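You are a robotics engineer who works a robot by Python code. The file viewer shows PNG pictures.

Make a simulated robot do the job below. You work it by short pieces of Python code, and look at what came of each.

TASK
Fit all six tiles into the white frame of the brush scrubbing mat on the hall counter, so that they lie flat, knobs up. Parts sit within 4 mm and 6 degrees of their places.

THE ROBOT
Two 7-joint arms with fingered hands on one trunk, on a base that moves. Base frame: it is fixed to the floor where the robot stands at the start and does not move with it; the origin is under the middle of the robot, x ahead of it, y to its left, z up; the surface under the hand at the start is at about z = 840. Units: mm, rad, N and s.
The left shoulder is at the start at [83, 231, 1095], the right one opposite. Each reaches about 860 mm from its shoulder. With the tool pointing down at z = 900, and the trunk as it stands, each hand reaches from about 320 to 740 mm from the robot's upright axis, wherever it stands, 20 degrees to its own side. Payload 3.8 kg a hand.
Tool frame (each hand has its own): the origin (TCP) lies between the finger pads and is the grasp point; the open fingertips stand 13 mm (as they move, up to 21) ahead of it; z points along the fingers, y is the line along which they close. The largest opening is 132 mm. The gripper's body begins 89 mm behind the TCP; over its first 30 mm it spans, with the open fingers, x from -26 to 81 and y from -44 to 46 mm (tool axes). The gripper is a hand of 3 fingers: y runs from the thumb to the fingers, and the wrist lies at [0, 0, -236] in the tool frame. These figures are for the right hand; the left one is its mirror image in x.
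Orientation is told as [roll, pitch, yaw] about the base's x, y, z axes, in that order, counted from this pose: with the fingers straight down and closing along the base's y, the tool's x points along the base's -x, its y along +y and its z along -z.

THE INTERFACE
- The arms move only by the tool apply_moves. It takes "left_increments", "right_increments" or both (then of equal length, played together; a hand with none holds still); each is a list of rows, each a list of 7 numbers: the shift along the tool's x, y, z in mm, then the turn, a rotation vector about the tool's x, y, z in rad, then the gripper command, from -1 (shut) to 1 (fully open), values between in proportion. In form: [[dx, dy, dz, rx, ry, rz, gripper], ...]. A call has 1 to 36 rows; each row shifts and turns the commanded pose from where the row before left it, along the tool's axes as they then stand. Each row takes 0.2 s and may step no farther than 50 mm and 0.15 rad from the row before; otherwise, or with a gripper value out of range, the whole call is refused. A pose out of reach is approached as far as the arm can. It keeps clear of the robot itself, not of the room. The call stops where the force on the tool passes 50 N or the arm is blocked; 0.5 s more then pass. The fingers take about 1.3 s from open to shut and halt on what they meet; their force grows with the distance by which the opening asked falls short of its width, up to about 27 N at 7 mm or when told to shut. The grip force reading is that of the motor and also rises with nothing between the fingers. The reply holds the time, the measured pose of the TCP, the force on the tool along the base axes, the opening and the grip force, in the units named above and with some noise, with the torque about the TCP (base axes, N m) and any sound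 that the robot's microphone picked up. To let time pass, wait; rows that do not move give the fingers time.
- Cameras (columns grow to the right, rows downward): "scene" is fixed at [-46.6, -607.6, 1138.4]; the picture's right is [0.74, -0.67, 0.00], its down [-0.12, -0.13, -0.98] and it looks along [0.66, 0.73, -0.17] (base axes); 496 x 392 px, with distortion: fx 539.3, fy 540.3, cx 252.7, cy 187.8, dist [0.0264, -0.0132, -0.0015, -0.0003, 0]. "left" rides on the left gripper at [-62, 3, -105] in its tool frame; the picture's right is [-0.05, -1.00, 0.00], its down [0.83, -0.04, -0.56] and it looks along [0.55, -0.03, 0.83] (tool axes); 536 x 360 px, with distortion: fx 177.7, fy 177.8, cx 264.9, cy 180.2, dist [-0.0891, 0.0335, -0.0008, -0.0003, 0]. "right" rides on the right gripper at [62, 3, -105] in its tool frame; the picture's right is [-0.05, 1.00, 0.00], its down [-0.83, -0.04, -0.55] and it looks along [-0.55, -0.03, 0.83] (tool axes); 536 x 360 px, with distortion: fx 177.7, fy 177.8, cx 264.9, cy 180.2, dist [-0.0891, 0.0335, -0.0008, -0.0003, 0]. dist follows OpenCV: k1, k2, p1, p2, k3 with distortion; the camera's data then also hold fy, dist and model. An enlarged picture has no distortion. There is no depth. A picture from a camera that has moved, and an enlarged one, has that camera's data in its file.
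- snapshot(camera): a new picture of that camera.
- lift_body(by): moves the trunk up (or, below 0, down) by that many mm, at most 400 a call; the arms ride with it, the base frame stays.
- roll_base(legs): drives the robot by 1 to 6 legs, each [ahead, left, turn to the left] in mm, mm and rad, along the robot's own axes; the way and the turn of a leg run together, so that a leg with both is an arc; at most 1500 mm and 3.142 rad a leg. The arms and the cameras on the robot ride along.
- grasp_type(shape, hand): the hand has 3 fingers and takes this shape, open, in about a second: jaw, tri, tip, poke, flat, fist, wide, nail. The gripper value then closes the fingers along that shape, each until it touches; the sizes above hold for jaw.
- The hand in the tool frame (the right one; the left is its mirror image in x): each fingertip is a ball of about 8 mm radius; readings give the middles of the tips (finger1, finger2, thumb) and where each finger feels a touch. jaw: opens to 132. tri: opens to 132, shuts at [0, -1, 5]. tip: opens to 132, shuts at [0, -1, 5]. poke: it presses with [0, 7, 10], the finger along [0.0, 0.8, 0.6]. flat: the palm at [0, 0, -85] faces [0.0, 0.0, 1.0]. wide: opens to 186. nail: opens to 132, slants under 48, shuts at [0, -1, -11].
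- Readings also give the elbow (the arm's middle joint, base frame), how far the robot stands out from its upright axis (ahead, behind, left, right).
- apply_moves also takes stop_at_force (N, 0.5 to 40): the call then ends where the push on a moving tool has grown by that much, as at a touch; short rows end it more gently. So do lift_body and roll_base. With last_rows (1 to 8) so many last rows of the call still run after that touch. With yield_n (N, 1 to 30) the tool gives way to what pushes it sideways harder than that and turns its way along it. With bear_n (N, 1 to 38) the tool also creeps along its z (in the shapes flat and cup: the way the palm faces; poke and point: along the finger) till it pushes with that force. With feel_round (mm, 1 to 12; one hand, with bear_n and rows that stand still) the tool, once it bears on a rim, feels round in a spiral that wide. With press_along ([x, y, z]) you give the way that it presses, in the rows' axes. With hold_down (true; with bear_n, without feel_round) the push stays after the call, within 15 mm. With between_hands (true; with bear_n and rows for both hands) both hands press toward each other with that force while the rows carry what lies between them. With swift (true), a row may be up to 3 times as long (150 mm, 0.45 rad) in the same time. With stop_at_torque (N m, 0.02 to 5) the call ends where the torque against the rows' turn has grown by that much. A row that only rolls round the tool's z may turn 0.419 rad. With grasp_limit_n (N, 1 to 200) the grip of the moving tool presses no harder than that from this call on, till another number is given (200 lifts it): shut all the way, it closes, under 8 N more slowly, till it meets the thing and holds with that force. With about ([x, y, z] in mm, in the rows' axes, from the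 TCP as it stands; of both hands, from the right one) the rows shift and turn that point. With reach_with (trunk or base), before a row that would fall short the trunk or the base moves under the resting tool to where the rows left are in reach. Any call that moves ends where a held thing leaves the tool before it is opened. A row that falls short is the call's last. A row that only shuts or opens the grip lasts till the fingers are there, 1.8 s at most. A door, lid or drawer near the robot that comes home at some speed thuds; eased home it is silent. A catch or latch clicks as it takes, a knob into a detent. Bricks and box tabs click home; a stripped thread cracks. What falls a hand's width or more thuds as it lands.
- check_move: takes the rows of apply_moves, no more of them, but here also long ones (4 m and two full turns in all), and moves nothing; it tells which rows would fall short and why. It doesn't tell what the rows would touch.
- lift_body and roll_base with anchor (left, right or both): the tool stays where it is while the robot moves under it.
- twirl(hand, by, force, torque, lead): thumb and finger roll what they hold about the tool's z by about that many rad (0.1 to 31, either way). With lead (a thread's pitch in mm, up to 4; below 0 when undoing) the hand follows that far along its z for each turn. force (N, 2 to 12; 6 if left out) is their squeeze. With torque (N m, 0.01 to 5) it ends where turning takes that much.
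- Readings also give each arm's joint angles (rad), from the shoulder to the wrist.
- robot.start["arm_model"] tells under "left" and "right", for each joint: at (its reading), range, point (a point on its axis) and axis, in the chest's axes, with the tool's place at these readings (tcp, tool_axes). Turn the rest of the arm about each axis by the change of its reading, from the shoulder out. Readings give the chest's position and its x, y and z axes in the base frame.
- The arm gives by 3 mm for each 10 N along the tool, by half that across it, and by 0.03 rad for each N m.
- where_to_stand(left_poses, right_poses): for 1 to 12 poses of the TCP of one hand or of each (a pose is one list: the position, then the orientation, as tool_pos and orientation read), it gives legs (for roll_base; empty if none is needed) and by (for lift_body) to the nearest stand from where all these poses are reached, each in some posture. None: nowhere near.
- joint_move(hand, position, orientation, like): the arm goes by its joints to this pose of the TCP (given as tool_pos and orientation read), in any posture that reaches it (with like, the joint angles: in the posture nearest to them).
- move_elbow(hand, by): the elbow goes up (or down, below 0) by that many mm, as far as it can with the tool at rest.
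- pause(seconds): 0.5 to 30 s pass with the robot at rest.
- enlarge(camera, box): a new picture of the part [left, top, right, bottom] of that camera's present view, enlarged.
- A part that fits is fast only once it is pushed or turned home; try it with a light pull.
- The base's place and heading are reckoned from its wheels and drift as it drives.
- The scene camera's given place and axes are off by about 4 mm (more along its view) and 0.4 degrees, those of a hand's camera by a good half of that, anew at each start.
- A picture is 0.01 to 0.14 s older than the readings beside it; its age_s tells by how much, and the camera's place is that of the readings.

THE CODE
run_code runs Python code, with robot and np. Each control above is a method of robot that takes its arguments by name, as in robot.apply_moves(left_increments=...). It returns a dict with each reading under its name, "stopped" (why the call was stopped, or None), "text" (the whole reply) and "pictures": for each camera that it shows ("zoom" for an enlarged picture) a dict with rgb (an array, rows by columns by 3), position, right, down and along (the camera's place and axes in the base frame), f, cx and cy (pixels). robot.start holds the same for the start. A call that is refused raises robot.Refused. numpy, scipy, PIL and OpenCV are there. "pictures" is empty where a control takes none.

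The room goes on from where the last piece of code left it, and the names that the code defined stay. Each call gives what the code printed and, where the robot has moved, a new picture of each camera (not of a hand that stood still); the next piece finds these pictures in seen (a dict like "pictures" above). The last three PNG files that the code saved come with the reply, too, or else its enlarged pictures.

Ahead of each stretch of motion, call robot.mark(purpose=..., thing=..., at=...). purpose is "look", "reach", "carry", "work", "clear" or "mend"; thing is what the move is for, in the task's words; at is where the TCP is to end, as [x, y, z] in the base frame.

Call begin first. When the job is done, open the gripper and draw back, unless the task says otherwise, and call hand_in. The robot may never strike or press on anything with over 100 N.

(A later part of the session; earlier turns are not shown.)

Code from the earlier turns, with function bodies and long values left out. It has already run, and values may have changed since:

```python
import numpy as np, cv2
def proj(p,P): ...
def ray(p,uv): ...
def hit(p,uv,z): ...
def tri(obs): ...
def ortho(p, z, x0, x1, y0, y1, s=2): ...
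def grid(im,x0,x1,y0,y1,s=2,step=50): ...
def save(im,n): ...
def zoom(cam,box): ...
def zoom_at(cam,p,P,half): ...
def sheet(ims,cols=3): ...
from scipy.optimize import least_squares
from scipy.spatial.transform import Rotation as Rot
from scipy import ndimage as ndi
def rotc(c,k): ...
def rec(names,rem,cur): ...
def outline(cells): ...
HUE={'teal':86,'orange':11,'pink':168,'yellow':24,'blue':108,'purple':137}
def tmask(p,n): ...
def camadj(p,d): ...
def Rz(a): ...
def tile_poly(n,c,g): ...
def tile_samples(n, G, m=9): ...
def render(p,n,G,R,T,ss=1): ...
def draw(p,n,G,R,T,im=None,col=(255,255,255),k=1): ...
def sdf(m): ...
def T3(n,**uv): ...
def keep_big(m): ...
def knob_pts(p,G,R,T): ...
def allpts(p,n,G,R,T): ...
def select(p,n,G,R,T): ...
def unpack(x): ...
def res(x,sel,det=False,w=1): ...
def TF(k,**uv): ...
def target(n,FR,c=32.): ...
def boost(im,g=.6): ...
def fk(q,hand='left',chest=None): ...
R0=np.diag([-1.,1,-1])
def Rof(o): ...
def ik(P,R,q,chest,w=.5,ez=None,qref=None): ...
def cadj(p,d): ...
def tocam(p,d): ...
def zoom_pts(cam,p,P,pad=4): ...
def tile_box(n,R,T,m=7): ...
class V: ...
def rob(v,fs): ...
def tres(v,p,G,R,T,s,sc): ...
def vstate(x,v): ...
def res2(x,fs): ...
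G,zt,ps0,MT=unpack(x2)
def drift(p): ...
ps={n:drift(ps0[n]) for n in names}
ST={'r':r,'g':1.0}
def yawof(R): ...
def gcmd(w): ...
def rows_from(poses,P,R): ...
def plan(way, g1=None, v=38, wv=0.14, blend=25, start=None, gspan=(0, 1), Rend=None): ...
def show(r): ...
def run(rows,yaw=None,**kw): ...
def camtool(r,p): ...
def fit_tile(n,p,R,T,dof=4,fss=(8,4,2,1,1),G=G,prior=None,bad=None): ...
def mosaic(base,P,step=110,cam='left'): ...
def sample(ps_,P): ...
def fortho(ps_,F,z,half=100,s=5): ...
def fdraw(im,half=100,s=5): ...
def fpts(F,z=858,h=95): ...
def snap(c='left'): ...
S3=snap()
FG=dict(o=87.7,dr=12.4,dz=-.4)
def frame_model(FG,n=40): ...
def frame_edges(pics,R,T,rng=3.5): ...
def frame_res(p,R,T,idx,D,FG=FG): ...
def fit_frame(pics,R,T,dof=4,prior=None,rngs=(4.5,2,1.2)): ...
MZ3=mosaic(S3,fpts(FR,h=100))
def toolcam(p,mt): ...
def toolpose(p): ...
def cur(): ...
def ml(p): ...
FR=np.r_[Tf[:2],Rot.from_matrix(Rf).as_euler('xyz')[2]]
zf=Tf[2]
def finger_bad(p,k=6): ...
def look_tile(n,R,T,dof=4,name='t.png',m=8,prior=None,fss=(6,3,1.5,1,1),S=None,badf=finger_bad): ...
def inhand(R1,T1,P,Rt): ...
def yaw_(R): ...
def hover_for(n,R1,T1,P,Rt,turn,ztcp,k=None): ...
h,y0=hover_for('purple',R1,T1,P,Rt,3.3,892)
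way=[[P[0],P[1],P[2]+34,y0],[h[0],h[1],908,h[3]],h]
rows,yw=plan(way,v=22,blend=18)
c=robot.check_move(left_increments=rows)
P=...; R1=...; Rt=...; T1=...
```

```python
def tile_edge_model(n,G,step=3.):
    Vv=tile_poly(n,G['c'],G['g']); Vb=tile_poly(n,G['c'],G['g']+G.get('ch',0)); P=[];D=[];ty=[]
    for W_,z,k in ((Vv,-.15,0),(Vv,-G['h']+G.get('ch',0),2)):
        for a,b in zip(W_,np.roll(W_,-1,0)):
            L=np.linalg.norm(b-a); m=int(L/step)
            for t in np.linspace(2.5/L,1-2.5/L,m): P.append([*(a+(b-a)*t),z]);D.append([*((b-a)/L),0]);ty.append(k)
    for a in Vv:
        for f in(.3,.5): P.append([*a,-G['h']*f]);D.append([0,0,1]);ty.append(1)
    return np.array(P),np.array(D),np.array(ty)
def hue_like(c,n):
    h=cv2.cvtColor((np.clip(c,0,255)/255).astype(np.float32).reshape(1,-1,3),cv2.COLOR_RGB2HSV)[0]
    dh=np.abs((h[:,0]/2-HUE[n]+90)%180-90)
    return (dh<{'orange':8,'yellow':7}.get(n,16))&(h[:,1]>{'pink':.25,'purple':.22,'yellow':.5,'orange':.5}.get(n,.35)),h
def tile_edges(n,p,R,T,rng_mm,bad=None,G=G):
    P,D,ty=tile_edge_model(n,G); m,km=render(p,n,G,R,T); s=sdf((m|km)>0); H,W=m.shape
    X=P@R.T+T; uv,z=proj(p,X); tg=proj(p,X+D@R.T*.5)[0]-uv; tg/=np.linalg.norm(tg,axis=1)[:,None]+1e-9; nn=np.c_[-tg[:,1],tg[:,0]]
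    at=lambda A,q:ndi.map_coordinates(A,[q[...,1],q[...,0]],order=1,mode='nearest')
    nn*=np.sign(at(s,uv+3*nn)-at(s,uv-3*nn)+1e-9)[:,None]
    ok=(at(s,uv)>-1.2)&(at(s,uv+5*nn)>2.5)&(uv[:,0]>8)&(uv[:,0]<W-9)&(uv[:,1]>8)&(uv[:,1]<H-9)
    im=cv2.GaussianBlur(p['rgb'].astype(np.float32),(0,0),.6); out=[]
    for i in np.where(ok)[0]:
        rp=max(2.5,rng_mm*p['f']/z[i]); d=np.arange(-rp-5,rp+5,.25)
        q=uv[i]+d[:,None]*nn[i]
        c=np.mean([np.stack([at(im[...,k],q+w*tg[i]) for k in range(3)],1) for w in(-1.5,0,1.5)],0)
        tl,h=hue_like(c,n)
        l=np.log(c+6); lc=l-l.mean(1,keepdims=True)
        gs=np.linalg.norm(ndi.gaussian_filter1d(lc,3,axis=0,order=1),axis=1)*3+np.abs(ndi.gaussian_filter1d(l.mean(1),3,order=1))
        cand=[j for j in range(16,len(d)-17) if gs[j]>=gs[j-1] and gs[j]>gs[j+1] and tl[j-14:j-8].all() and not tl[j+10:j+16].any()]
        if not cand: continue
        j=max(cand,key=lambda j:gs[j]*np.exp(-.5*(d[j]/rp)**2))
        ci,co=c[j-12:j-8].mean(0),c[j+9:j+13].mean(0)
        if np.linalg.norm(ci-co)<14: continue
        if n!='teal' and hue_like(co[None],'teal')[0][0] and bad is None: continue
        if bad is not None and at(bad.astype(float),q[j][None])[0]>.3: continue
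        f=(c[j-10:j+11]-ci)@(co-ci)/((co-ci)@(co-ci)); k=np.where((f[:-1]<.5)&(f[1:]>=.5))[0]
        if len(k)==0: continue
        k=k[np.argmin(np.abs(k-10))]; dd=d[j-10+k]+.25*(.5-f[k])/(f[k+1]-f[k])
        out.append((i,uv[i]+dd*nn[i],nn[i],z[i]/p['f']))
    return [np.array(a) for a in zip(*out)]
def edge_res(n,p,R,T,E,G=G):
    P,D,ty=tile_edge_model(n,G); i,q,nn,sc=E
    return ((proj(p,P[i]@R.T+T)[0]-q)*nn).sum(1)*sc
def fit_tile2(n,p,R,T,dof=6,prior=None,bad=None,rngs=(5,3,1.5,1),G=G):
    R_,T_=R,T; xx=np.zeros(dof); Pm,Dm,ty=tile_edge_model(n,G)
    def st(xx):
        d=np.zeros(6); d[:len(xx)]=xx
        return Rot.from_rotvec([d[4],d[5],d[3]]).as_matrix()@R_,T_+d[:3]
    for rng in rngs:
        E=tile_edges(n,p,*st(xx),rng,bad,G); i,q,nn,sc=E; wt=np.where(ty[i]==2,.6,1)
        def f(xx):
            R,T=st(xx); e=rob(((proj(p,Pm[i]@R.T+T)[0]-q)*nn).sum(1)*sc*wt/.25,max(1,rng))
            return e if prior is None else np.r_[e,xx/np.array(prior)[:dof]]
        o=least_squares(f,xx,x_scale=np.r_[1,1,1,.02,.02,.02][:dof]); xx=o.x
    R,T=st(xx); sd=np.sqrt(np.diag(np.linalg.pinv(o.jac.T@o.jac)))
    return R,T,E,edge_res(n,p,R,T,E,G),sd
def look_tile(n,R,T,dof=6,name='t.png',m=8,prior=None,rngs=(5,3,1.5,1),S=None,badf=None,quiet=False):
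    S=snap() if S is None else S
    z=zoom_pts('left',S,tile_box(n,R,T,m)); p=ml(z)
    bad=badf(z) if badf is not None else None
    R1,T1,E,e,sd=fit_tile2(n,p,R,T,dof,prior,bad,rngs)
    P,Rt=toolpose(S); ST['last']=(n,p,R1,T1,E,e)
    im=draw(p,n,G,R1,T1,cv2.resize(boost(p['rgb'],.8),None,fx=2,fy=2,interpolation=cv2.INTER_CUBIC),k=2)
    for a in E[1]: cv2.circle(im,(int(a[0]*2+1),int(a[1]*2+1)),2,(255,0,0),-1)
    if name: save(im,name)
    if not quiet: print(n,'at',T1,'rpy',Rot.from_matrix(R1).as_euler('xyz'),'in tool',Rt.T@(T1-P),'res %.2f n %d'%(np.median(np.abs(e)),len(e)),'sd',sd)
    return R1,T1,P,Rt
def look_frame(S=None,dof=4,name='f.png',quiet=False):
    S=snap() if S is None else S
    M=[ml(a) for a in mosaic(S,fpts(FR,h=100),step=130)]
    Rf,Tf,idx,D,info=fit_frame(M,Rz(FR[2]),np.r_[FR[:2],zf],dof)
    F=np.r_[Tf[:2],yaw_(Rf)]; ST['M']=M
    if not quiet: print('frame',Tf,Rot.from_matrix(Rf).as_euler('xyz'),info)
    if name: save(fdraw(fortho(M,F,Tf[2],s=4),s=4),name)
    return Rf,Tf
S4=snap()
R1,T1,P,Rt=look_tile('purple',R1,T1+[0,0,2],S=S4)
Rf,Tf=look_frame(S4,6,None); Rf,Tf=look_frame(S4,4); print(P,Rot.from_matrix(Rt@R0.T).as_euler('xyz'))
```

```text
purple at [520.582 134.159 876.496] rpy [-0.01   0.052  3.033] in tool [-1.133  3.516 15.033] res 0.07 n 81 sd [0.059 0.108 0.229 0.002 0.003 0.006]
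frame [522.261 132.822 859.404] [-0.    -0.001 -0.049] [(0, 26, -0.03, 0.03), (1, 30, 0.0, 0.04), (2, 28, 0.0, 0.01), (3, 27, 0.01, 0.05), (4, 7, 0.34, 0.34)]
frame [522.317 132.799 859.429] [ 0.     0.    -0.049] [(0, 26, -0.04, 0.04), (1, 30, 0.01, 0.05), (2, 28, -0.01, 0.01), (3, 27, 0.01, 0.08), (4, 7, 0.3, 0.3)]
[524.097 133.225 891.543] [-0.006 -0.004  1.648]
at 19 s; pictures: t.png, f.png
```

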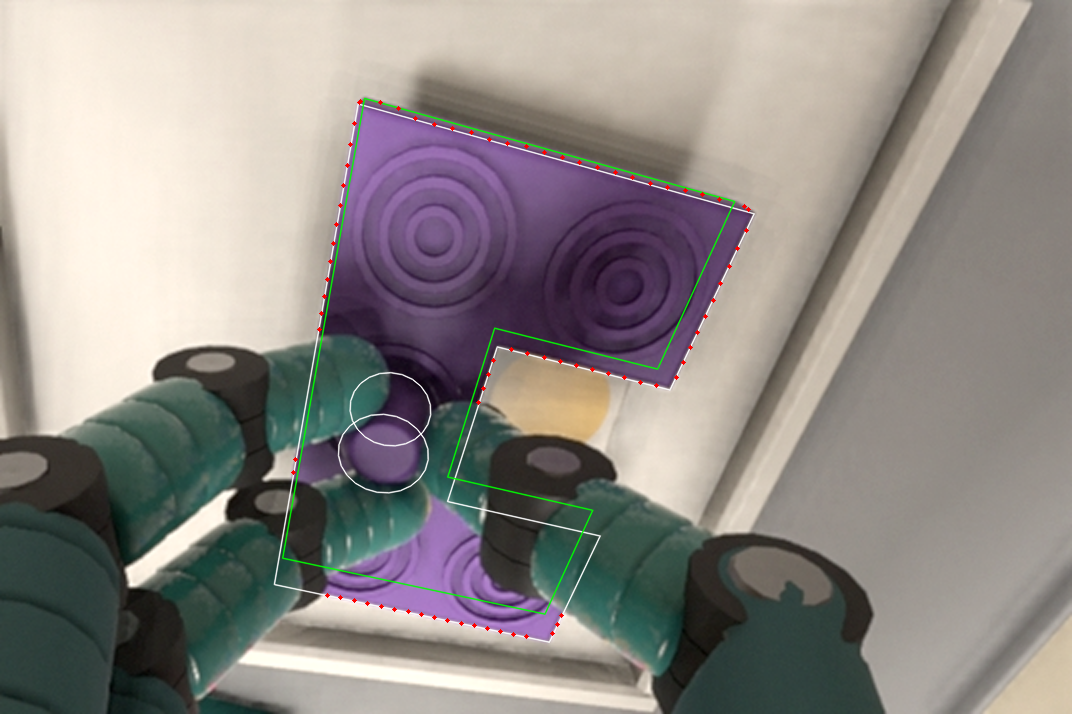

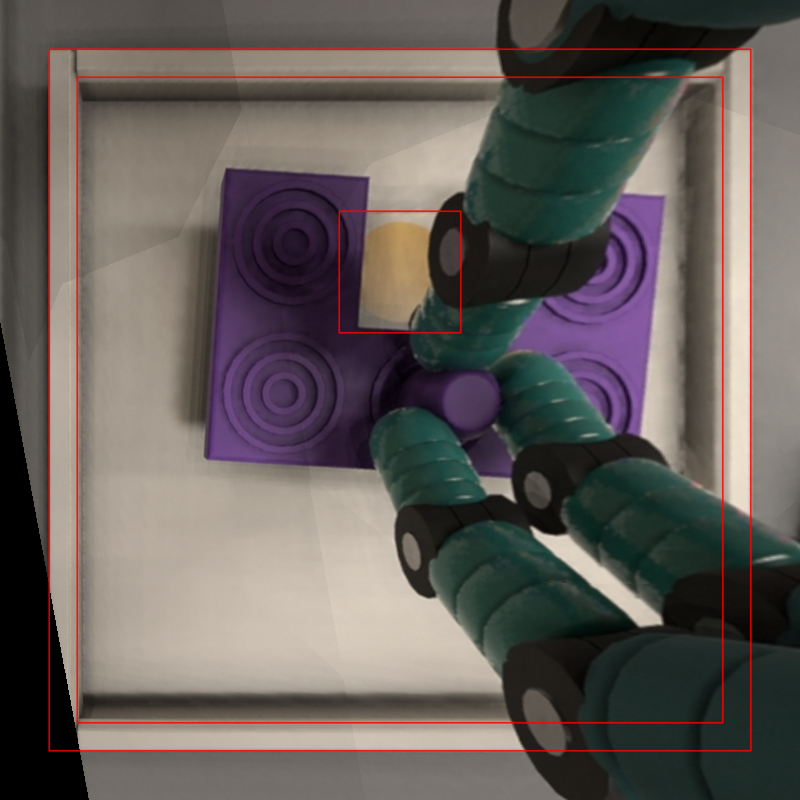

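```python
# check the tile's gap allowance from the notch width
n,p,Rr,Tr,E,e=ST['last']
def f(xx):
    Gx=dict(G,g=xx[6]); R=Rot.from_rotvec(xx[3:6]).as_matrix()@Rr
    P0,D,ty=tile_edge_model(n,G); Vv=tile_poly(n,32,G['g']); 
    Nn=np.c_[D[:,1],-D[:,0],0*D[:,0]]
    i,q,nn,sc=E; Pm=P0[i]-Nn[i]*(xx[6]-G['g'])
    return rob(((proj(p,Pm@R.T+Tr+xx[:3])[0]-q)*nn).sum(1)*sc/.2,1)
o=least_squares(f,np.r_[np.zeros(6),.65],x_scale=[1,1,1,.02,.02,.02,1]); print('g fit',o.x)
def goal_pose(n,R1,T1,P,Rt,F,ztop,off=(0,0)):
    t=target(n,F); d=t[2]-yaw_(R1); per=np.pi if n=='yellow' else 2*np.pi; d-=per*np.round(d/per)
    Rg=Rz(yaw_(R1)+d); Tg=np.r_[t[:2]+Rz(F[2])[:2,:2]@np.array(off,float),ztop]
    HR,HT=inhand(R1,T1,P,Rt); Rn=Rg@HR.T
    print('  error xy',T1[:2]-Tg[:2],'yaw %.3f'%-d,'tilt',R1[:2,2],'to go down %.1f'%(T1[2]-ztop))
    return Tg-Rn@HT,Rn
def lin(P,R,Pn,Rn,fr,g=None):
    rv=Rot.from_matrix(Rn@R.T).as_rotvec(); g=ST['g'] if g is None else g
    return rows_from([(P+(Pn-P)*f,Rot.from_rotvec(rv*f).as_matrix()@R,g) for f in fr],P,R)
FR=np.r_[Tf[:2],yaw_(Rf)]; zf=Tf[2]
Pn,Rn=goal_pose('purple',R1,T1,P,Rt,FR,zf+9.3+3)
HR,HT=inhand(R1,T1,P,Rt)
r=run(lin(P,Rt,Pn,Rn,[.5,1]))
S=snap(); P,Rt=toolpose(S)
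R1,T1,P,Rt=look_tile('purple',Rt@HR,P+Rt@HT,S=S,rngs=(3,1.5,1))
Rf,Tf=look_frame(S,4,None); FR=np.r_[Tf[:2],yaw_(Rf)]; zf=Tf[2]
Pn,Rn=goal_pose('purple',R1,T1,P,Rt,FR,zf-.5)
```

```text
g fit [-0.202 -0.089  1.229  0.015 -0.007  0.007  1.15 ]
  error xy [-1.736  1.359] yaw -0.059 tilt [-0.052 -0.004] to go down 4.8
t 20.1 stop None pos [526.7, 132.7, 886.5] ori [0.05, -0.001, 1.706] F [0.3, -0.4, -1.1] T [0.0, 0.01, 0.01] w 4.4 gf 14.6
  tips [[-12.0, 12.0, 4.9], [11.9, 3.1, 4.1], [-0.6, -10.4, 2.9]] q [2.25, 0.08, 1.878, 1.7, -1.737, -1.571, 1.981] elbow [428.4, -145.8, 1124.7] chest [77.2, -281.4, 1072.6]
   ['left_touch: [[-7.2, 8.8, 4.3], [6.5, 3.7, 2.8], [0.1, -3.6, 2.3]]', "left joints allow a turn about the tool's z of: [5.236, -1.047]"]
purple at [521.032 132.859 871.791] rpy [ 0.003 -0.003  3.088] in tool [-1.37   3.502 14.731] res 0.05 n 82 sd [0.06  0.086 0.217 0.002 0.003 0.006]
frame [522.147 132.574 859.684] [ 0.     0.    -0.051] [(0, 26, -0.08, 0.08), (1, 26, 0.06, 0.06), (2, 28, -0.05, 0.06), (3, 26, 0.08, 0.09), (4, 6, 0.1, 0.1)]
  error xy [-1.115  0.285] yaw -0.002 tilt [0.003 0.003] to go down 12.6
at 20 s; pictures: scene, left, t.png
```

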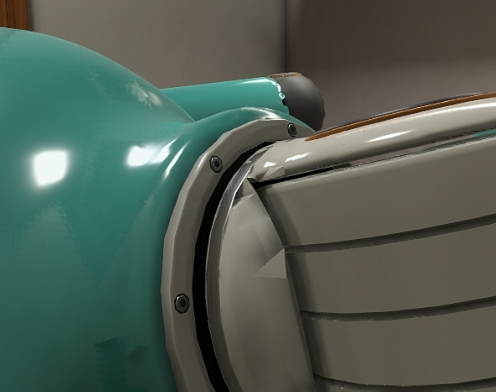

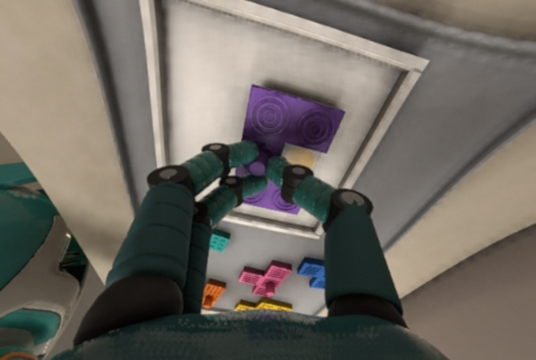

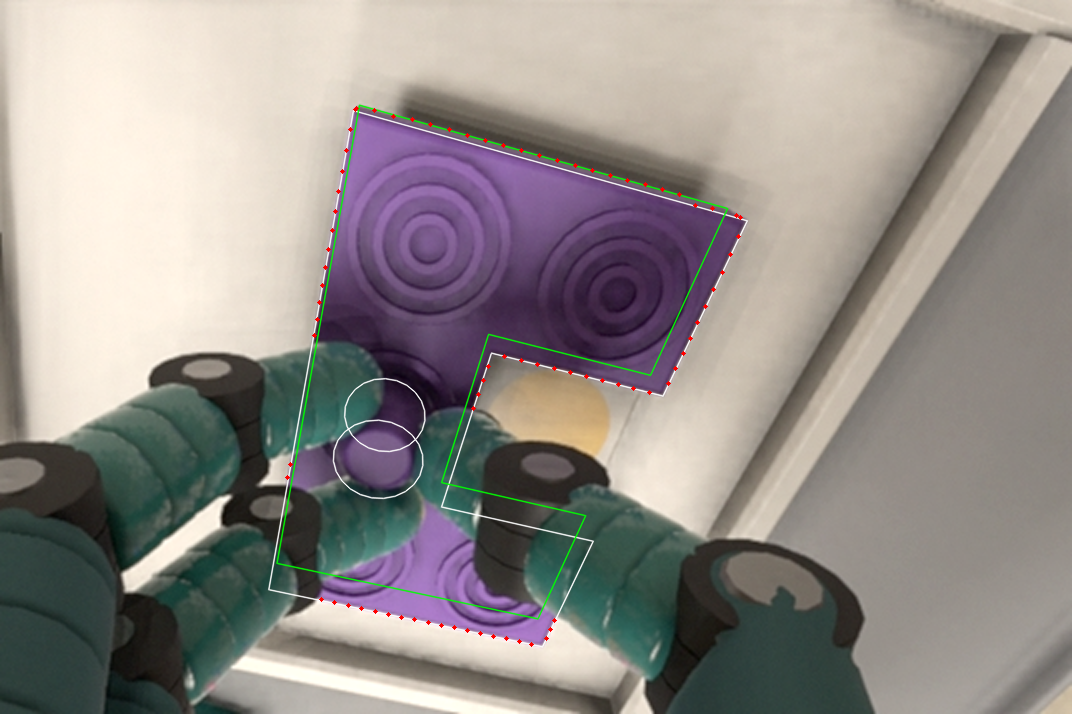

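```python
G['g']=1.0
R1,T1,P,Rt=look_tile('purple',R1,T1,S=S,rngs=(2,1),name=None)
Pn,Rn=goal_pose('purple',R1,T1,P,Rt,FR,zf-.5)
def down_rows(P,Rt,Pn,Rn,first=1.5,over=2.0,step=3.):
    poses=[(np.r_[Pn[:2],P[2]-first],Rn,ST['g'])]; z=P[2]-first; zend=Pn[2]-over
    m=int(np.ceil((z-zend)/step))
    poses+=[(np.r_[Pn[:2],z+(zend-z)*(k+1)/m],Rn,ST['g']) for k in range(m)]
    return rows_from(poses,P,Rt)
HR,HT=inhand(R1,T1,P,Rt); print('expect',Pn)
r=run(down_rows(P,Rt,Pn,Rn),stop_at_force=4)
S=snap(); P,Rt=toolpose(S); print(P)
R1,T1,P,Rt=look_tile('purple',Rt@HR,P+Rt@HT,S=S,rngs=(3,1.5,1))
Rf,Tf=look_frame(S,4); FR=np.r_[Tf[:2],yaw_(Rf)]; zf=Tf[2]
Pn,Rn=goal_pose('purple',R1,T1,P,Rt,FR,zf-.5)
```

```text
purple at [520.876 133.044 872.897] rpy [-0.007  0.     3.092] in tool [-1.575  3.684 13.632] res 0.10 n 82 sd [0.068 0.101 0.231 0.002 0.003 0.006]
  error xy [-1.271  0.47 ] yaw 0.001 tilt [-0.001 -0.007] to go down 13.7
expect [526.652 131.675 872.63 ]
t 22.0 stop stopped in row 6 (left hand): the force on the tool changed by as much as was asked; the commanded pose now lies on the row's line, as far along as the tool got pos [528.3, 130.1, 875.0] ori [0.053, 0.003, 1.706] F [0.5, 1.2, 0.7] T [0.0, -0.01, 0.02] w 5.1 gf 15.3
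  tips [[-11.5, 12.3, 3.8], [11.9, 3.1, 4.1], [-0.2, -8.2, 3.4]] q [2.229, 0.082, 1.888, 1.689, -1.717, -1.566, 1.984] elbow [431.3, -143.8, 1118.5] chest [77.1, -281.5, 1072.6]
   ['left_touch: [[-7.4, 9.4, 4.1], [5.9, 4.7, 3.9], [0.1, -3.4, 2.2]]', "left joints allow a turn about the tool's z of: [5.236, -0.873]", "stopped in row 6 (left hand): the force on the tool changed by as much as was asked; the commanded pose now lies on the row's line, as far along as the tool got"]
[526.824 129.987 876.091]
purple at [522.298 131.038 863.098] rpy [-0.016  0.006  3.082] in tool [-1.688  3.672 13.194] res 0.06 n 81 sd [0.068 0.099 0.234 0.002 0.003 0.006]
frame [522.056 130.599 860.803] [ 0.    0.   -0.05] [(0, 24, 0.01, 0.03), (1, 22, 0.01, 0.06), (2, 26, -0.02, 0.05), (3, 26, -0.01, 0.11), (4, 8, -0.1, 0.17)]
  error xy [0.242 0.438] yaw -0.010 tilt [-0.007 -0.016] to go down 2.8
at 22 s; pictures: scene, left, t.png, f.png
```

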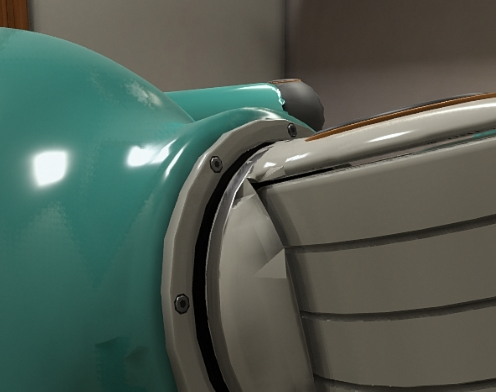

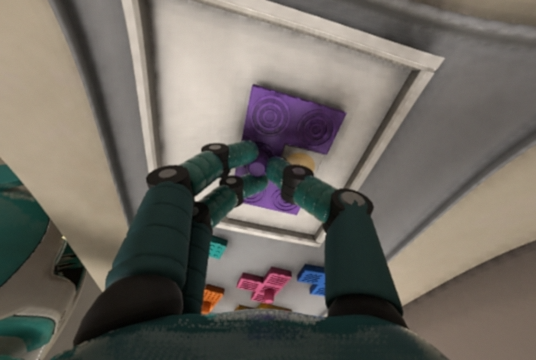

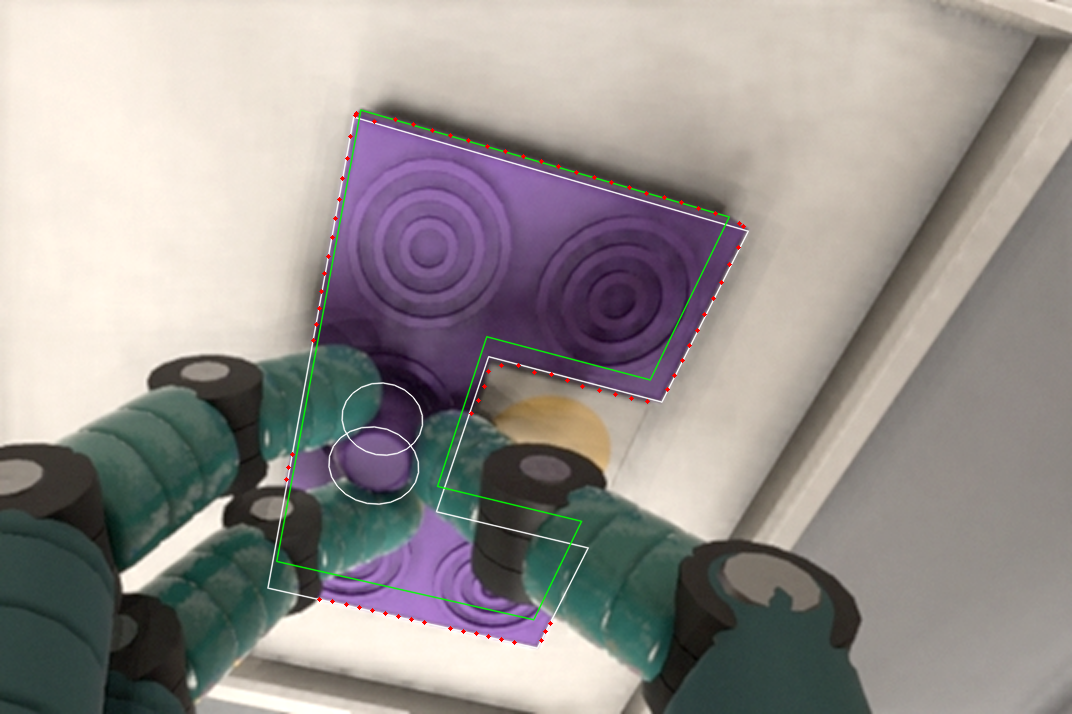

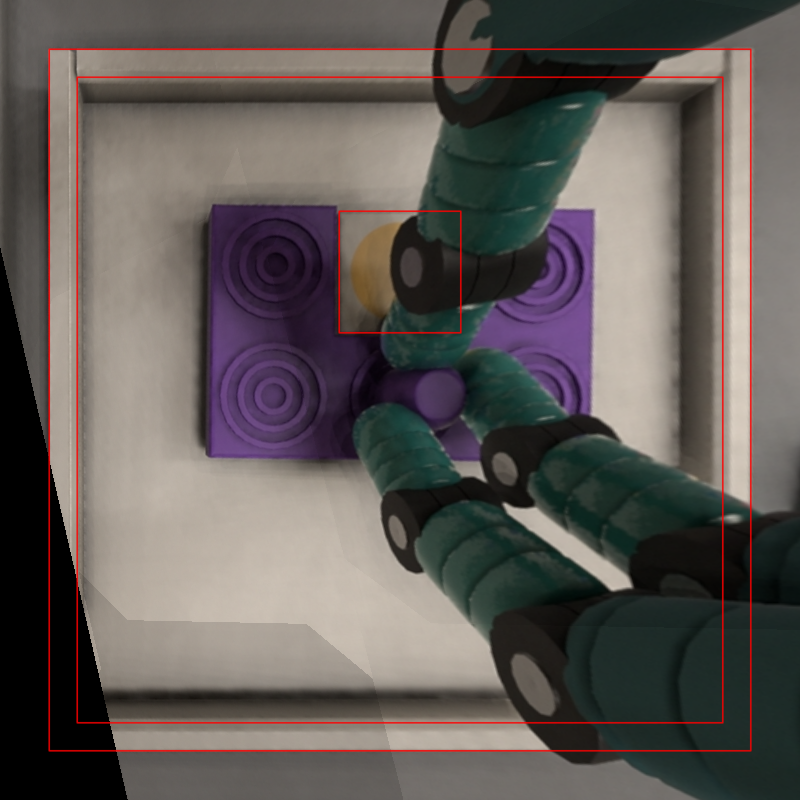

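```python
def raw_fmask(p):
    im=cv2.GaussianBlur(p['rgb'],(0,0),.8); h=cv2.cvtColor(im,cv2.COLOR_RGB2HSV).astype(float)
    m=(np.abs(h[...,0]-88)<16)&(h[...,1]>45); m|=(h[...,2]<60)&(h[...,1]<80)&(np.arange(360)[:,None]>135)
    m=ndi.binary_closing(m,iterations=3,border_value=0)|m; l,k=ndi.label(m); keep=set(l[300,:])-{0}
    return ndi.binary_dilation(ndi.binary_fill_holes(np.isin(l,list(keep))),iterations=2)
FM={'shut':raw_fmask(S),'open':raw_fmask(S3)}
def badfun(key):
    def f(z):
        H,W=z['rgb'].shape[:2]; u,v=np.meshgrid(np.arange(W),np.arange(H))
        X=z['position']+100*(((u-z['cx'])/z['f']).ravel()[:,None]*z['right']+((v-z['cy'])/z['f']).ravel()[:,None]*z['down']+z['along'])
        q=dict(z,f=S3['f'],fy=S3['fy'],cx=S3['cx'],cy=S3['cy'],dist=S3['dist']); uv=proj(q,X)[0]
        return ndi.map_coordinates(FM[key].astype(float),[uv[:,1],uv[:,0]],order=1,mode='nearest').reshape(H,W)>.3
    return f
save(np.hstack([np.where(FM['shut'][...,None],S['rgb']//2+100,S['rgb']),np.where(FM['open'][...,None],S3['rgb']//2+100,S3['rgb'])]).astype(np.uint8),'fm.png')
KN=np.array([-.3,2.,16.0]); ZG=872.5
def pre_for(n,yw,dz=26):
    g=np.r_[ps[n][:2],0]-Rof([0,0,yw])@KN; return np.r_[g[:2],ZG+dz,yw]
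P,Rt=cur(); h=pre_for('teal',1.35); print(h)
P1=P+[0,0,1.]
rel=rows_from([(P,Rt,gcmd(22)),(P1,Rt,gcmd(22))],P,Rt); ST['g']=gcmd(22)
rows,yw=plan([[P[0],P[1],912,1.7],[h[0],h[1],912,h[3]],h],g1=gcmd(28),v=28,blend=20,start=(P1,Rt))
print(len(rows),robot.check_move(left_increments=rel+rows)['text'])
```

```text
[459.329   5.069 898.5     1.35 ]
9 every row is in reach
left fingertips at the last pose, as now bent (base frame): [[452.0, 20.0, 893.0], [456.0, -5.0, 893.0], [470.0, 4.0, 894.0]]
at 22 s; pictures: scene, fm.png
```

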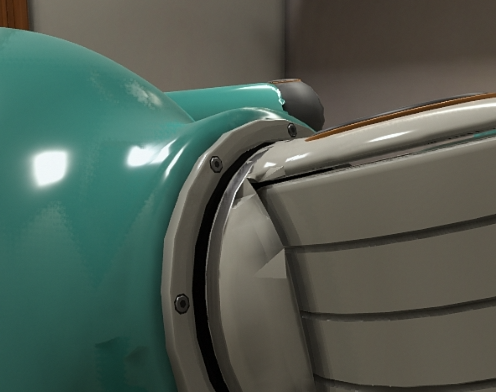

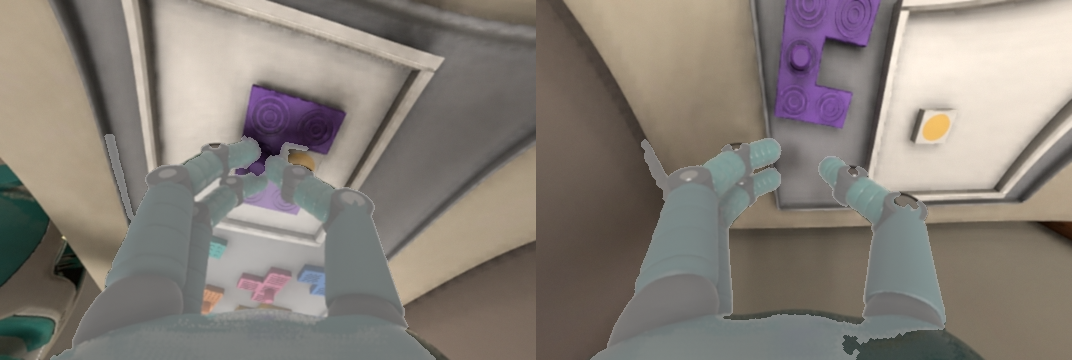

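```python
def raw_fmask(p):
    im=cv2.GaussianBlur(p['rgb'],(0,0),.8); h=cv2.cvtColor(im,cv2.COLOR_RGB2HSV).astype(float)
    m=(np.abs(h[...,0]-88)<16)&(h[...,1]>45); m|=(h[...,2]<60)&(h[...,1]<80)&(np.arange(360)[:,None]>135)
    m=ndi.binary_opening(ndi.binary_closing(m,iterations=2)|m,iterations=2); l,k=ndi.label(m); keep=set(l[300,:])-{0}
    m=np.isin(l,list(keep)); l,k=ndi.label(~m); sz=np.bincount(l.ravel()); m|=(sz[l]<500)
    return ndi.binary_dilation(m,iterations=2)
FM={'shut':raw_fmask(S),'open':raw_fmask(S3)}
robot.mark(purpose='clear',thing='purple tile',at=[float(a) for a in P])
r=run([[0,0,0,0,0,0,gcmd(22)]])
S=snap()
R1,T1,P,Rt=look_tile('purple',R1,T1,S=S,rngs=(3,1.5,1))
Rf,Tf=look_frame(S,4); FR=np.r_[Tf[:2],yaw_(Rf)]; zf=Tf[2]
_=goal_pose('purple',R1,T1,P,Rt,FR,zf-.5)
```

```text
t 23.4 stop None pos [528.1, 130.1, 875.1] ori [0.053, 0.001, 1.706] F [-1.1, -0.3, 1.6] T [0.0, -0.01, 0.01] w 22.5 gf 0.1
  tips [[-11.5, 18.7, 6.2], [11.9, 19.9, 4.9], [-0.4, -20.0, 3.9]] q [2.229, 0.08, 1.888, 1.689, -1.717, -1.566, 1.984] elbow [431.3, -143.8, 1118.5] chest [77.1, -281.5, 1072.7]
   ['left_mean force: [-0.03, -0.14, 0.97]', 'left_touch: [-, -, [-2.0, -21.8, 13.9]]', "left joints allow a turn about the tool's z of: [5.236, -0.873]"]
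purple at [521.052 132.069 862.909] rpy [-0.012  0.007  3.067] in tool [-2.818  4.58  13.508] res 0.06 n 95 sd [0.059 0.083 0.185 0.002 0.003 0.005]
frame [522.099 130.656 860.75 ] [ 0.    0.   -0.05] [(0, 28, 0.01, 0.03), (1, 23, -0.0, 0.07), (2, 25, -0.01, 0.04), (3, 31, -0.03, 0.11), (4, 3, -0.18, 0.18)]
  error xy [-1.048  1.413] yaw -0.024 tilt [-0.008 -0.012] to go down 2.7
at 23 s; pictures: scene, left, t.png, f.png
```

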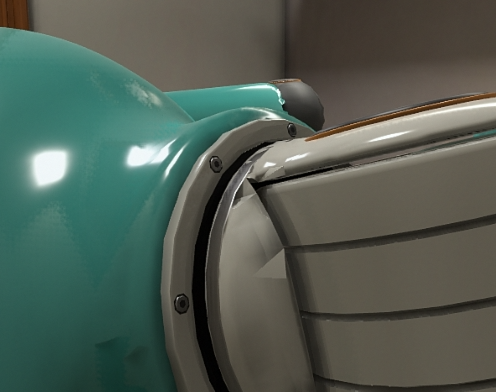

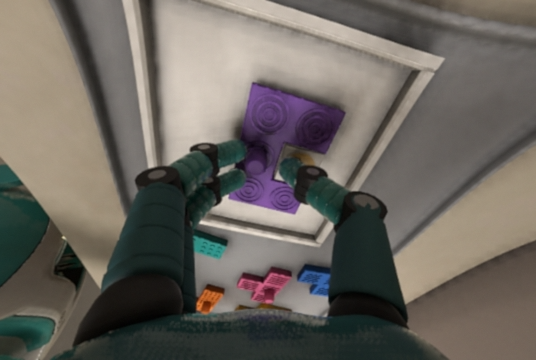

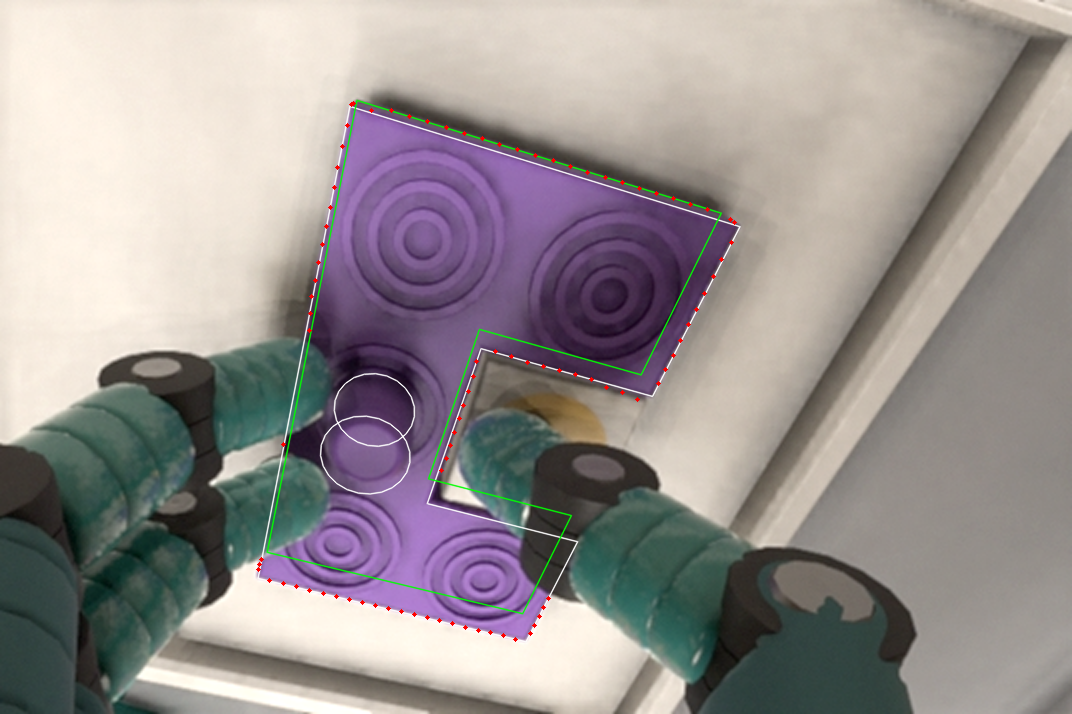

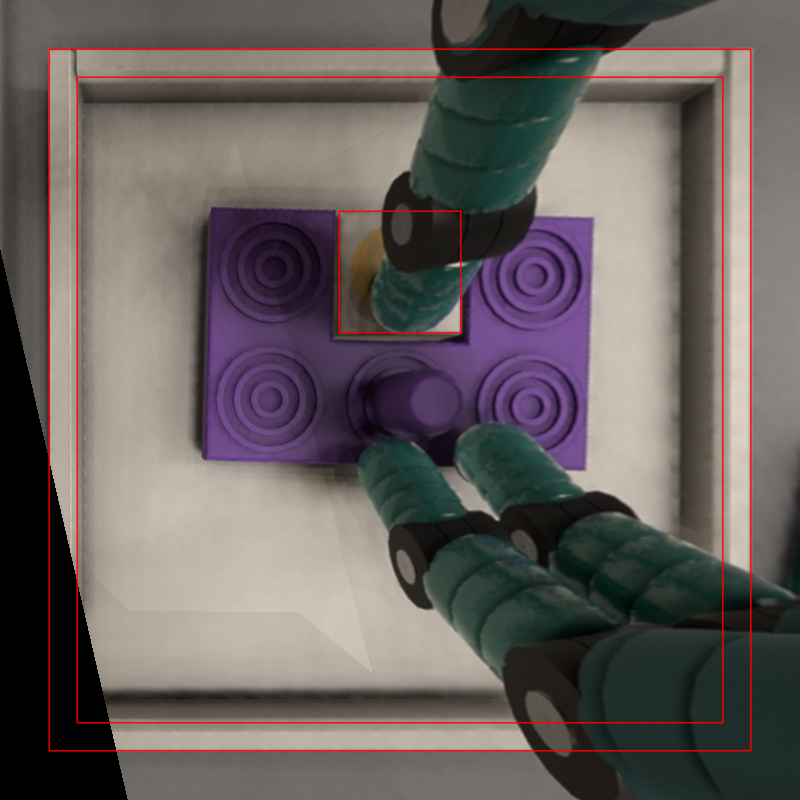

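```python
M5=ST['M']; S5=S; n,p,Rr,Tr,E,e=ST['last']
Rf6,Tf6=look_frame(S5,6,None)
def edge_model_var(n,c,g):
    P0,D,ty=tile_edge_model(n,G); Nn=np.c_[D[:,1],-D[:,0],0*D[:,0]]
    Pn=P0+Nn*G['g']; Pn=Pn*[c/32,c/32,1]-Nn*g
    return Pn,ty
for dlt in (0,.5,1):
    def f(xx):
        Pm,ty=edge_model_var(n,xx[3],xx[4]); i,q,nn,sc=E
        X=(Pm[i]@Rz(np.pi+xx[2]).T+[xx[0],xx[1],-dlt])@Rf6.T+Tf6
        return rob(((proj(p,X)[0]-q)*nn).sum(1)*sc/.15,1)[ty[i]==0]
    o=least_squares(f,[0,0,0,32,.8],x_scale=[1,1,.02,1,1]); print(dlt,o.x,np.median(np.abs(o.fun))*.15)
# dot position against the frame in the earlier clear view
M3=[ml(a) for a in MZ3]; Rf3,Tf3,idx,D,info=fit_frame(M3,Rz(-.046),np.r_[522.9,132,860.8],6); ty=frame_model(FG)[2][idx]
Dl=D[ty==4]@np.c_[M3[0]['right'],M3[0]['down'],M3[0]['along']].T@Rf3; c0=Rf3.T@(M3[0]['position']-Tf3)
for dz in(0,-.5,-1):
    X=c0+Dl*((dz-c0[2])/Dl[:,2])[:,None]; o=least_squares(lambda a:np.hypot(X[:,0]-a[0],X[:,1]-a[1])-a[2],[32,0,12]); print('dot',dz,o.x)
Fq=np.r_[Tf6[:2],yaw_(Rf6)]
save(fortho(M5,Fq,Tf6[2]-.5,half=60,s=9),'f.png')
save(fortho(M3,np.r_[Tf3[:2],yaw_(Rf3)],Tf3[2]-9.8,half=100,s=6),'f2.png')
```

```text
frame [521.884 130.572 860.724] [ 0.001 -0.004 -0.049] [(0, 28, -0.01, 0.02), (1, 22, -0.0, 0.02), (2, 26, -0.0, 0.01), (3, 31, 0.0, 0.03), (4, 3, -0.01, 0.03)]
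0 [-0.692  0.787 -0.028 32.253  0.572] 0.04908876229216697
0.5 [-0.68   0.537 -0.028 32.387  0.574] 0.049088357067252106
1 [-0.669  0.286 -0.028 32.521  0.576] 0.049088557678012734
dot 0 [32.142 -0.071 12.42 ]
dot -0.5 [31.742  0.089 12.46 ]
dot -1 [31.343  0.249 12.5  ]
at 23 s; pictures: f.png, f2.png
```

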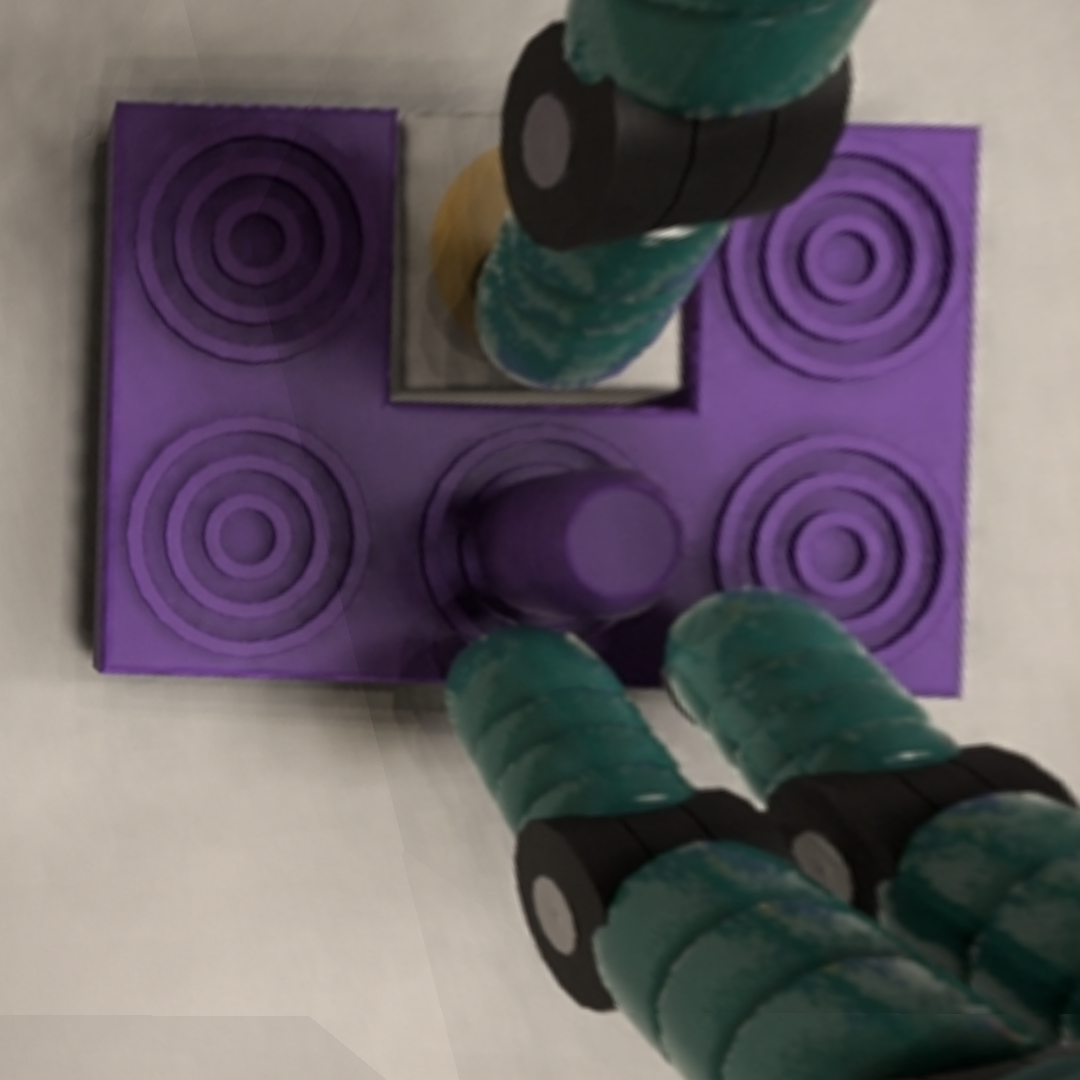

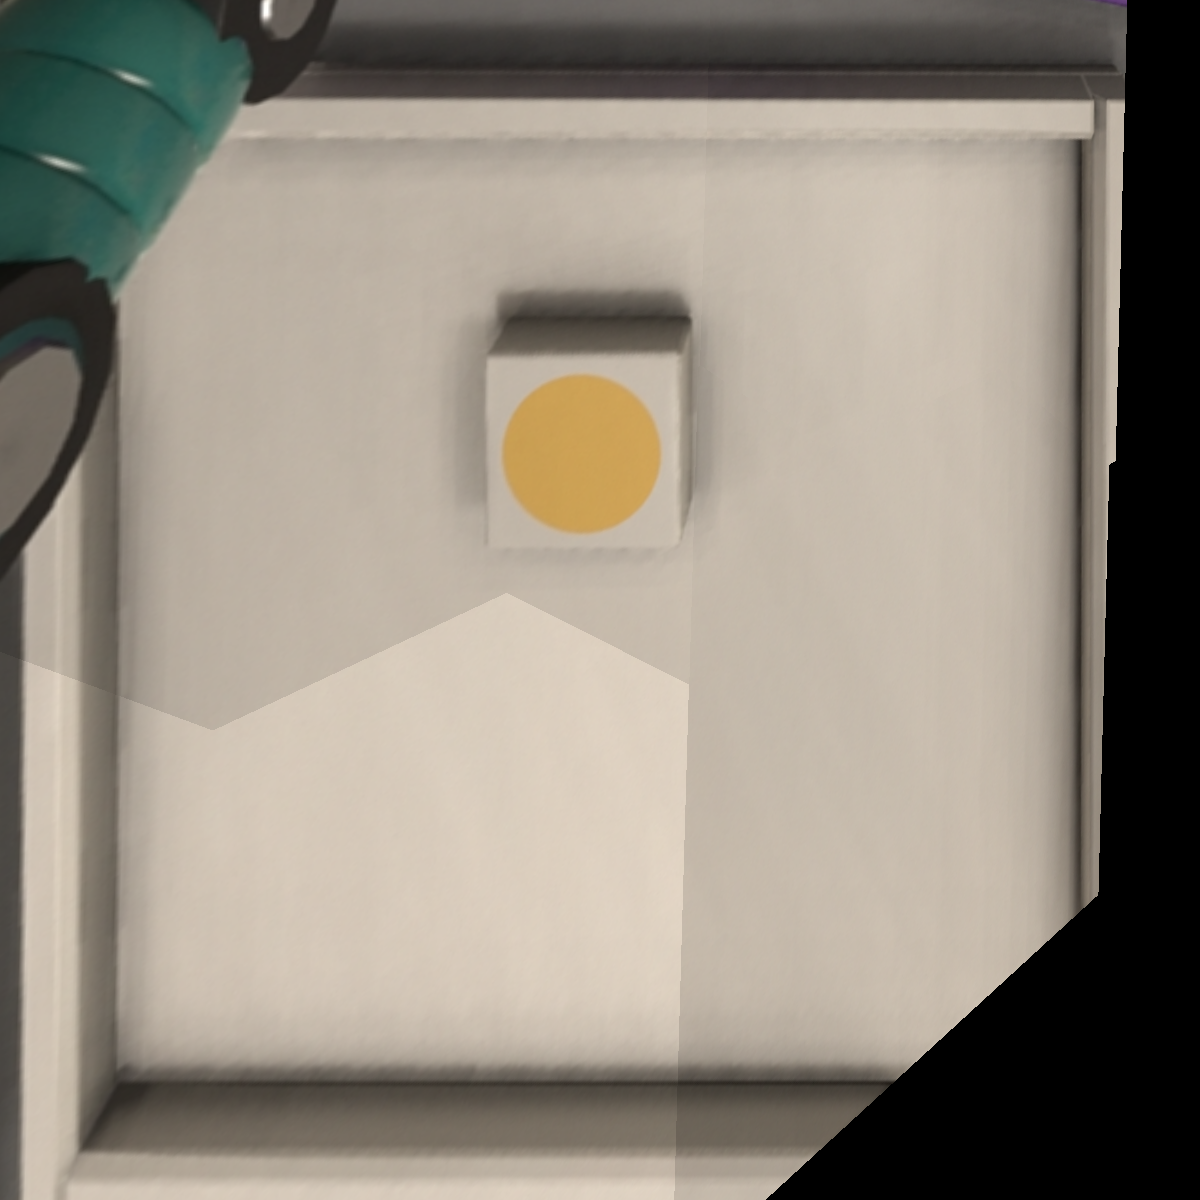

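```python
FG.update(o=87.1,dr=12.35,dz=0.); G.update(g=.55,ch=1.2)
def fdraw(im,half=100,s=5):
    im=im.copy()
    def f(P): return np.round(((half-np.array(P,float)[:,::-1])*s-.5)*16).astype(np.int32)
    for h in(FG['o'],80.3): cv2.polylines(im,[f([(h,h),(h,-h),(-h,-h),(-h,h)])],True,(255,0,0),1,cv2.LINE_AA,4)
    for a in(-48,-16,16,48):
        for b in(-48,-16,16,48): cv2.circle(im,tuple(int(u) for u in f([(a,b)])[0]),24,(255,255,0),-1,cv2.LINE_AA,4)
    return im
R1,T1,P,Rt=look_tile('purple',R1,T1,S=S5,rngs=(2,1),name=None)
Rf,Tf=look_frame(S5,4,None); FR=np.r_[Tf[:2],yaw_(Rf)]; zf=Tf[2]
_=goal_pose('purple',R1,T1,P,Rt,FR,zf)
KN=np.array([0,2.,16.0]); h=pre_for('teal',1.35)
rows,yw=plan([[P[0],P[1],914,1.7],[h[0],h[1],912,h[3]],h],g1=gcmd(28),v=26,blend=20,gspan=(.3,.8))
print(np.array(rows)[:4])
robot.mark(purpose='reach',thing='teal tile',at=[float(h[0]),float(h[1]),ZG])
r=run(rows,yw)
R1,T1,P,Rt=look_tile('teal',Rz(ps['teal'][2]),np.r_[ps['teal'][:2],855.5],4,badf=badfun('open')); print(P)
```

```text
purple at [521.277 131.707 861.487] rpy [-0.002  0.004  3.064] in tool [-2.433  4.332 14.921] res 0.03 n 94 sd [0.053 0.081 0.187 0.002 0.003 0.005]
frame [522.091 131.07  861.576] [ 0.    0.   -0.05] [(0, 28, 0.03, 0.03), (1, 23, -0.01, 0.07), (2, 25, -0.0, 0.06), (3, 31, -0.03, 0.11), (4, 3, -0.34, 0.34)]
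  error xy [-0.814  0.637] yaw -0.027 tilt [-0.004 -0.002] to go down -0.1
[[  0.024   0.403  -7.836   0.002  -0.      0.001  -0.667]
 [  0.359   0.998 -15.64    0.004  -0.      0.003  -0.667]
 [ 13.291  10.168 -13.448   0.007  -0.001   0.042  -0.667]
 [ 19.652  12.931   0.755   0.007  -0.001   0.058  -0.651]]
t 25.8 stop None pos [462.4, 6.4, 897.7] ori [0.006, 0.003, 1.351] F [0.6, 0.1, -0.2] T [0.0, -0.01, -0.02] w 26.5 gf 0.1
  tips [[-12.6, 22.3, 6.4], [12.2, 22.1, 6.3], [-0.3, -23.6, 4.5]] q [2.402, -0.353, 1.911, 2.147, -1.707, -1.588, 1.627] elbow [350.6, -269.7, 1127.8] chest [78.1, -281.2, 1076.3]
   ["left joints allow a turn about the tool's z of: [4.712, -1.396]"]
teal at [455.02    5.241 855.685] rpy [ 0.     0.    -0.249] in tool [ 1.785  4.842 41.626] res 0.03 n 30 sd [0.067 0.114 0.193 0.004]
[460.381   5.93  897.281]
at 26 s; pictures: scene, left, t.png
```

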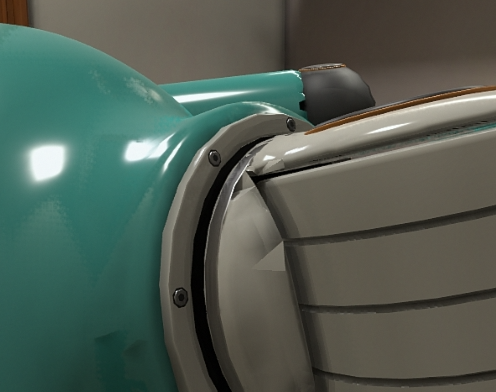

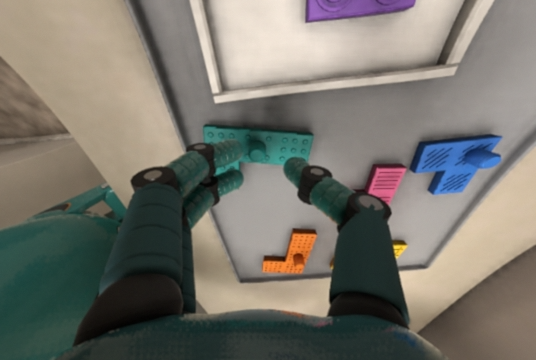

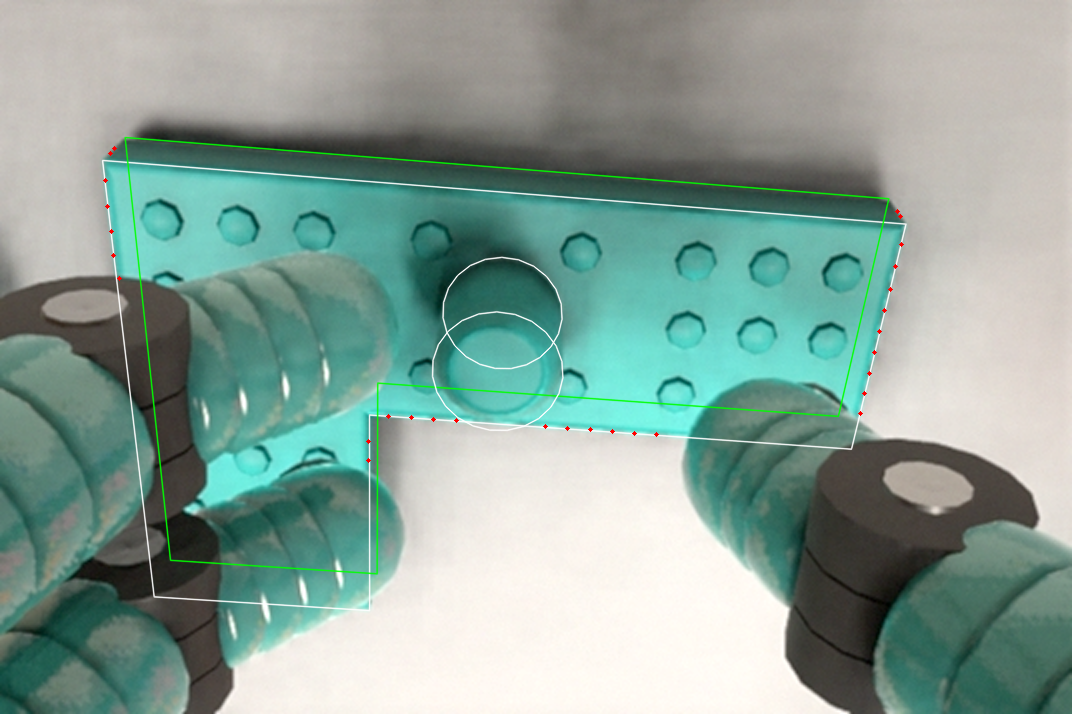

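```python
def go_down(n,R1,T1,P,Rt):
    ps[n]=np.r_[T1[:2],yaw_(R1)]; yw=ST['yaw']; g=T1-Rof([0,0,yw])@KN
    Rn=Rof([0,0,yw])
    poses=[(np.r_[P[:2]+(g[:2]-P[:2])*a,P[2]+(g[2]-P[2])*b],Rn,ST['g']) for a,b in((.6,.25),(1,.62),(1,.9),(1,1))]
    return run(rows_from(poses,P,Rt),yw)
r=go_down('teal',R1,T1,P,Rt)
R1,T1,P,Rt=look_tile('teal',R1,T1,4,badf=badfun('open'),rngs=(3,1.5,1)); print(P)
```

```text
t 26.8 stop None pos [457.2, 4.9, 870.9] ori [-0.006, -0.001, 1.351] F [-0.5, 0.2, -0.6] T [0.01, 0.04, 0.01] w 26.5 gf 0.0
  tips [[-12.6, 22.3, 6.4], [12.2, 22.1, 6.3], [-0.3, -23.6, 4.5]] q [2.358, -0.379, 1.943, 2.182, -1.628, -1.557, 1.607] elbow [351.2, -276.2, 1109.7] chest [78.0, -281.3, 1076.4]
   ["left joints allow a turn about the tool's z of: [4.538, -1.396]"]
teal at [454.811   5.32  855.58 ] rpy [ 0.    0.   -0.25] in tool [ 0.187  1.941 15.455] res 0.04 n 27 sd [0.079 0.131 0.178 0.003]
[456.623   5.061 871.049]
at 27 s; pictures: scene, left, t.png
```

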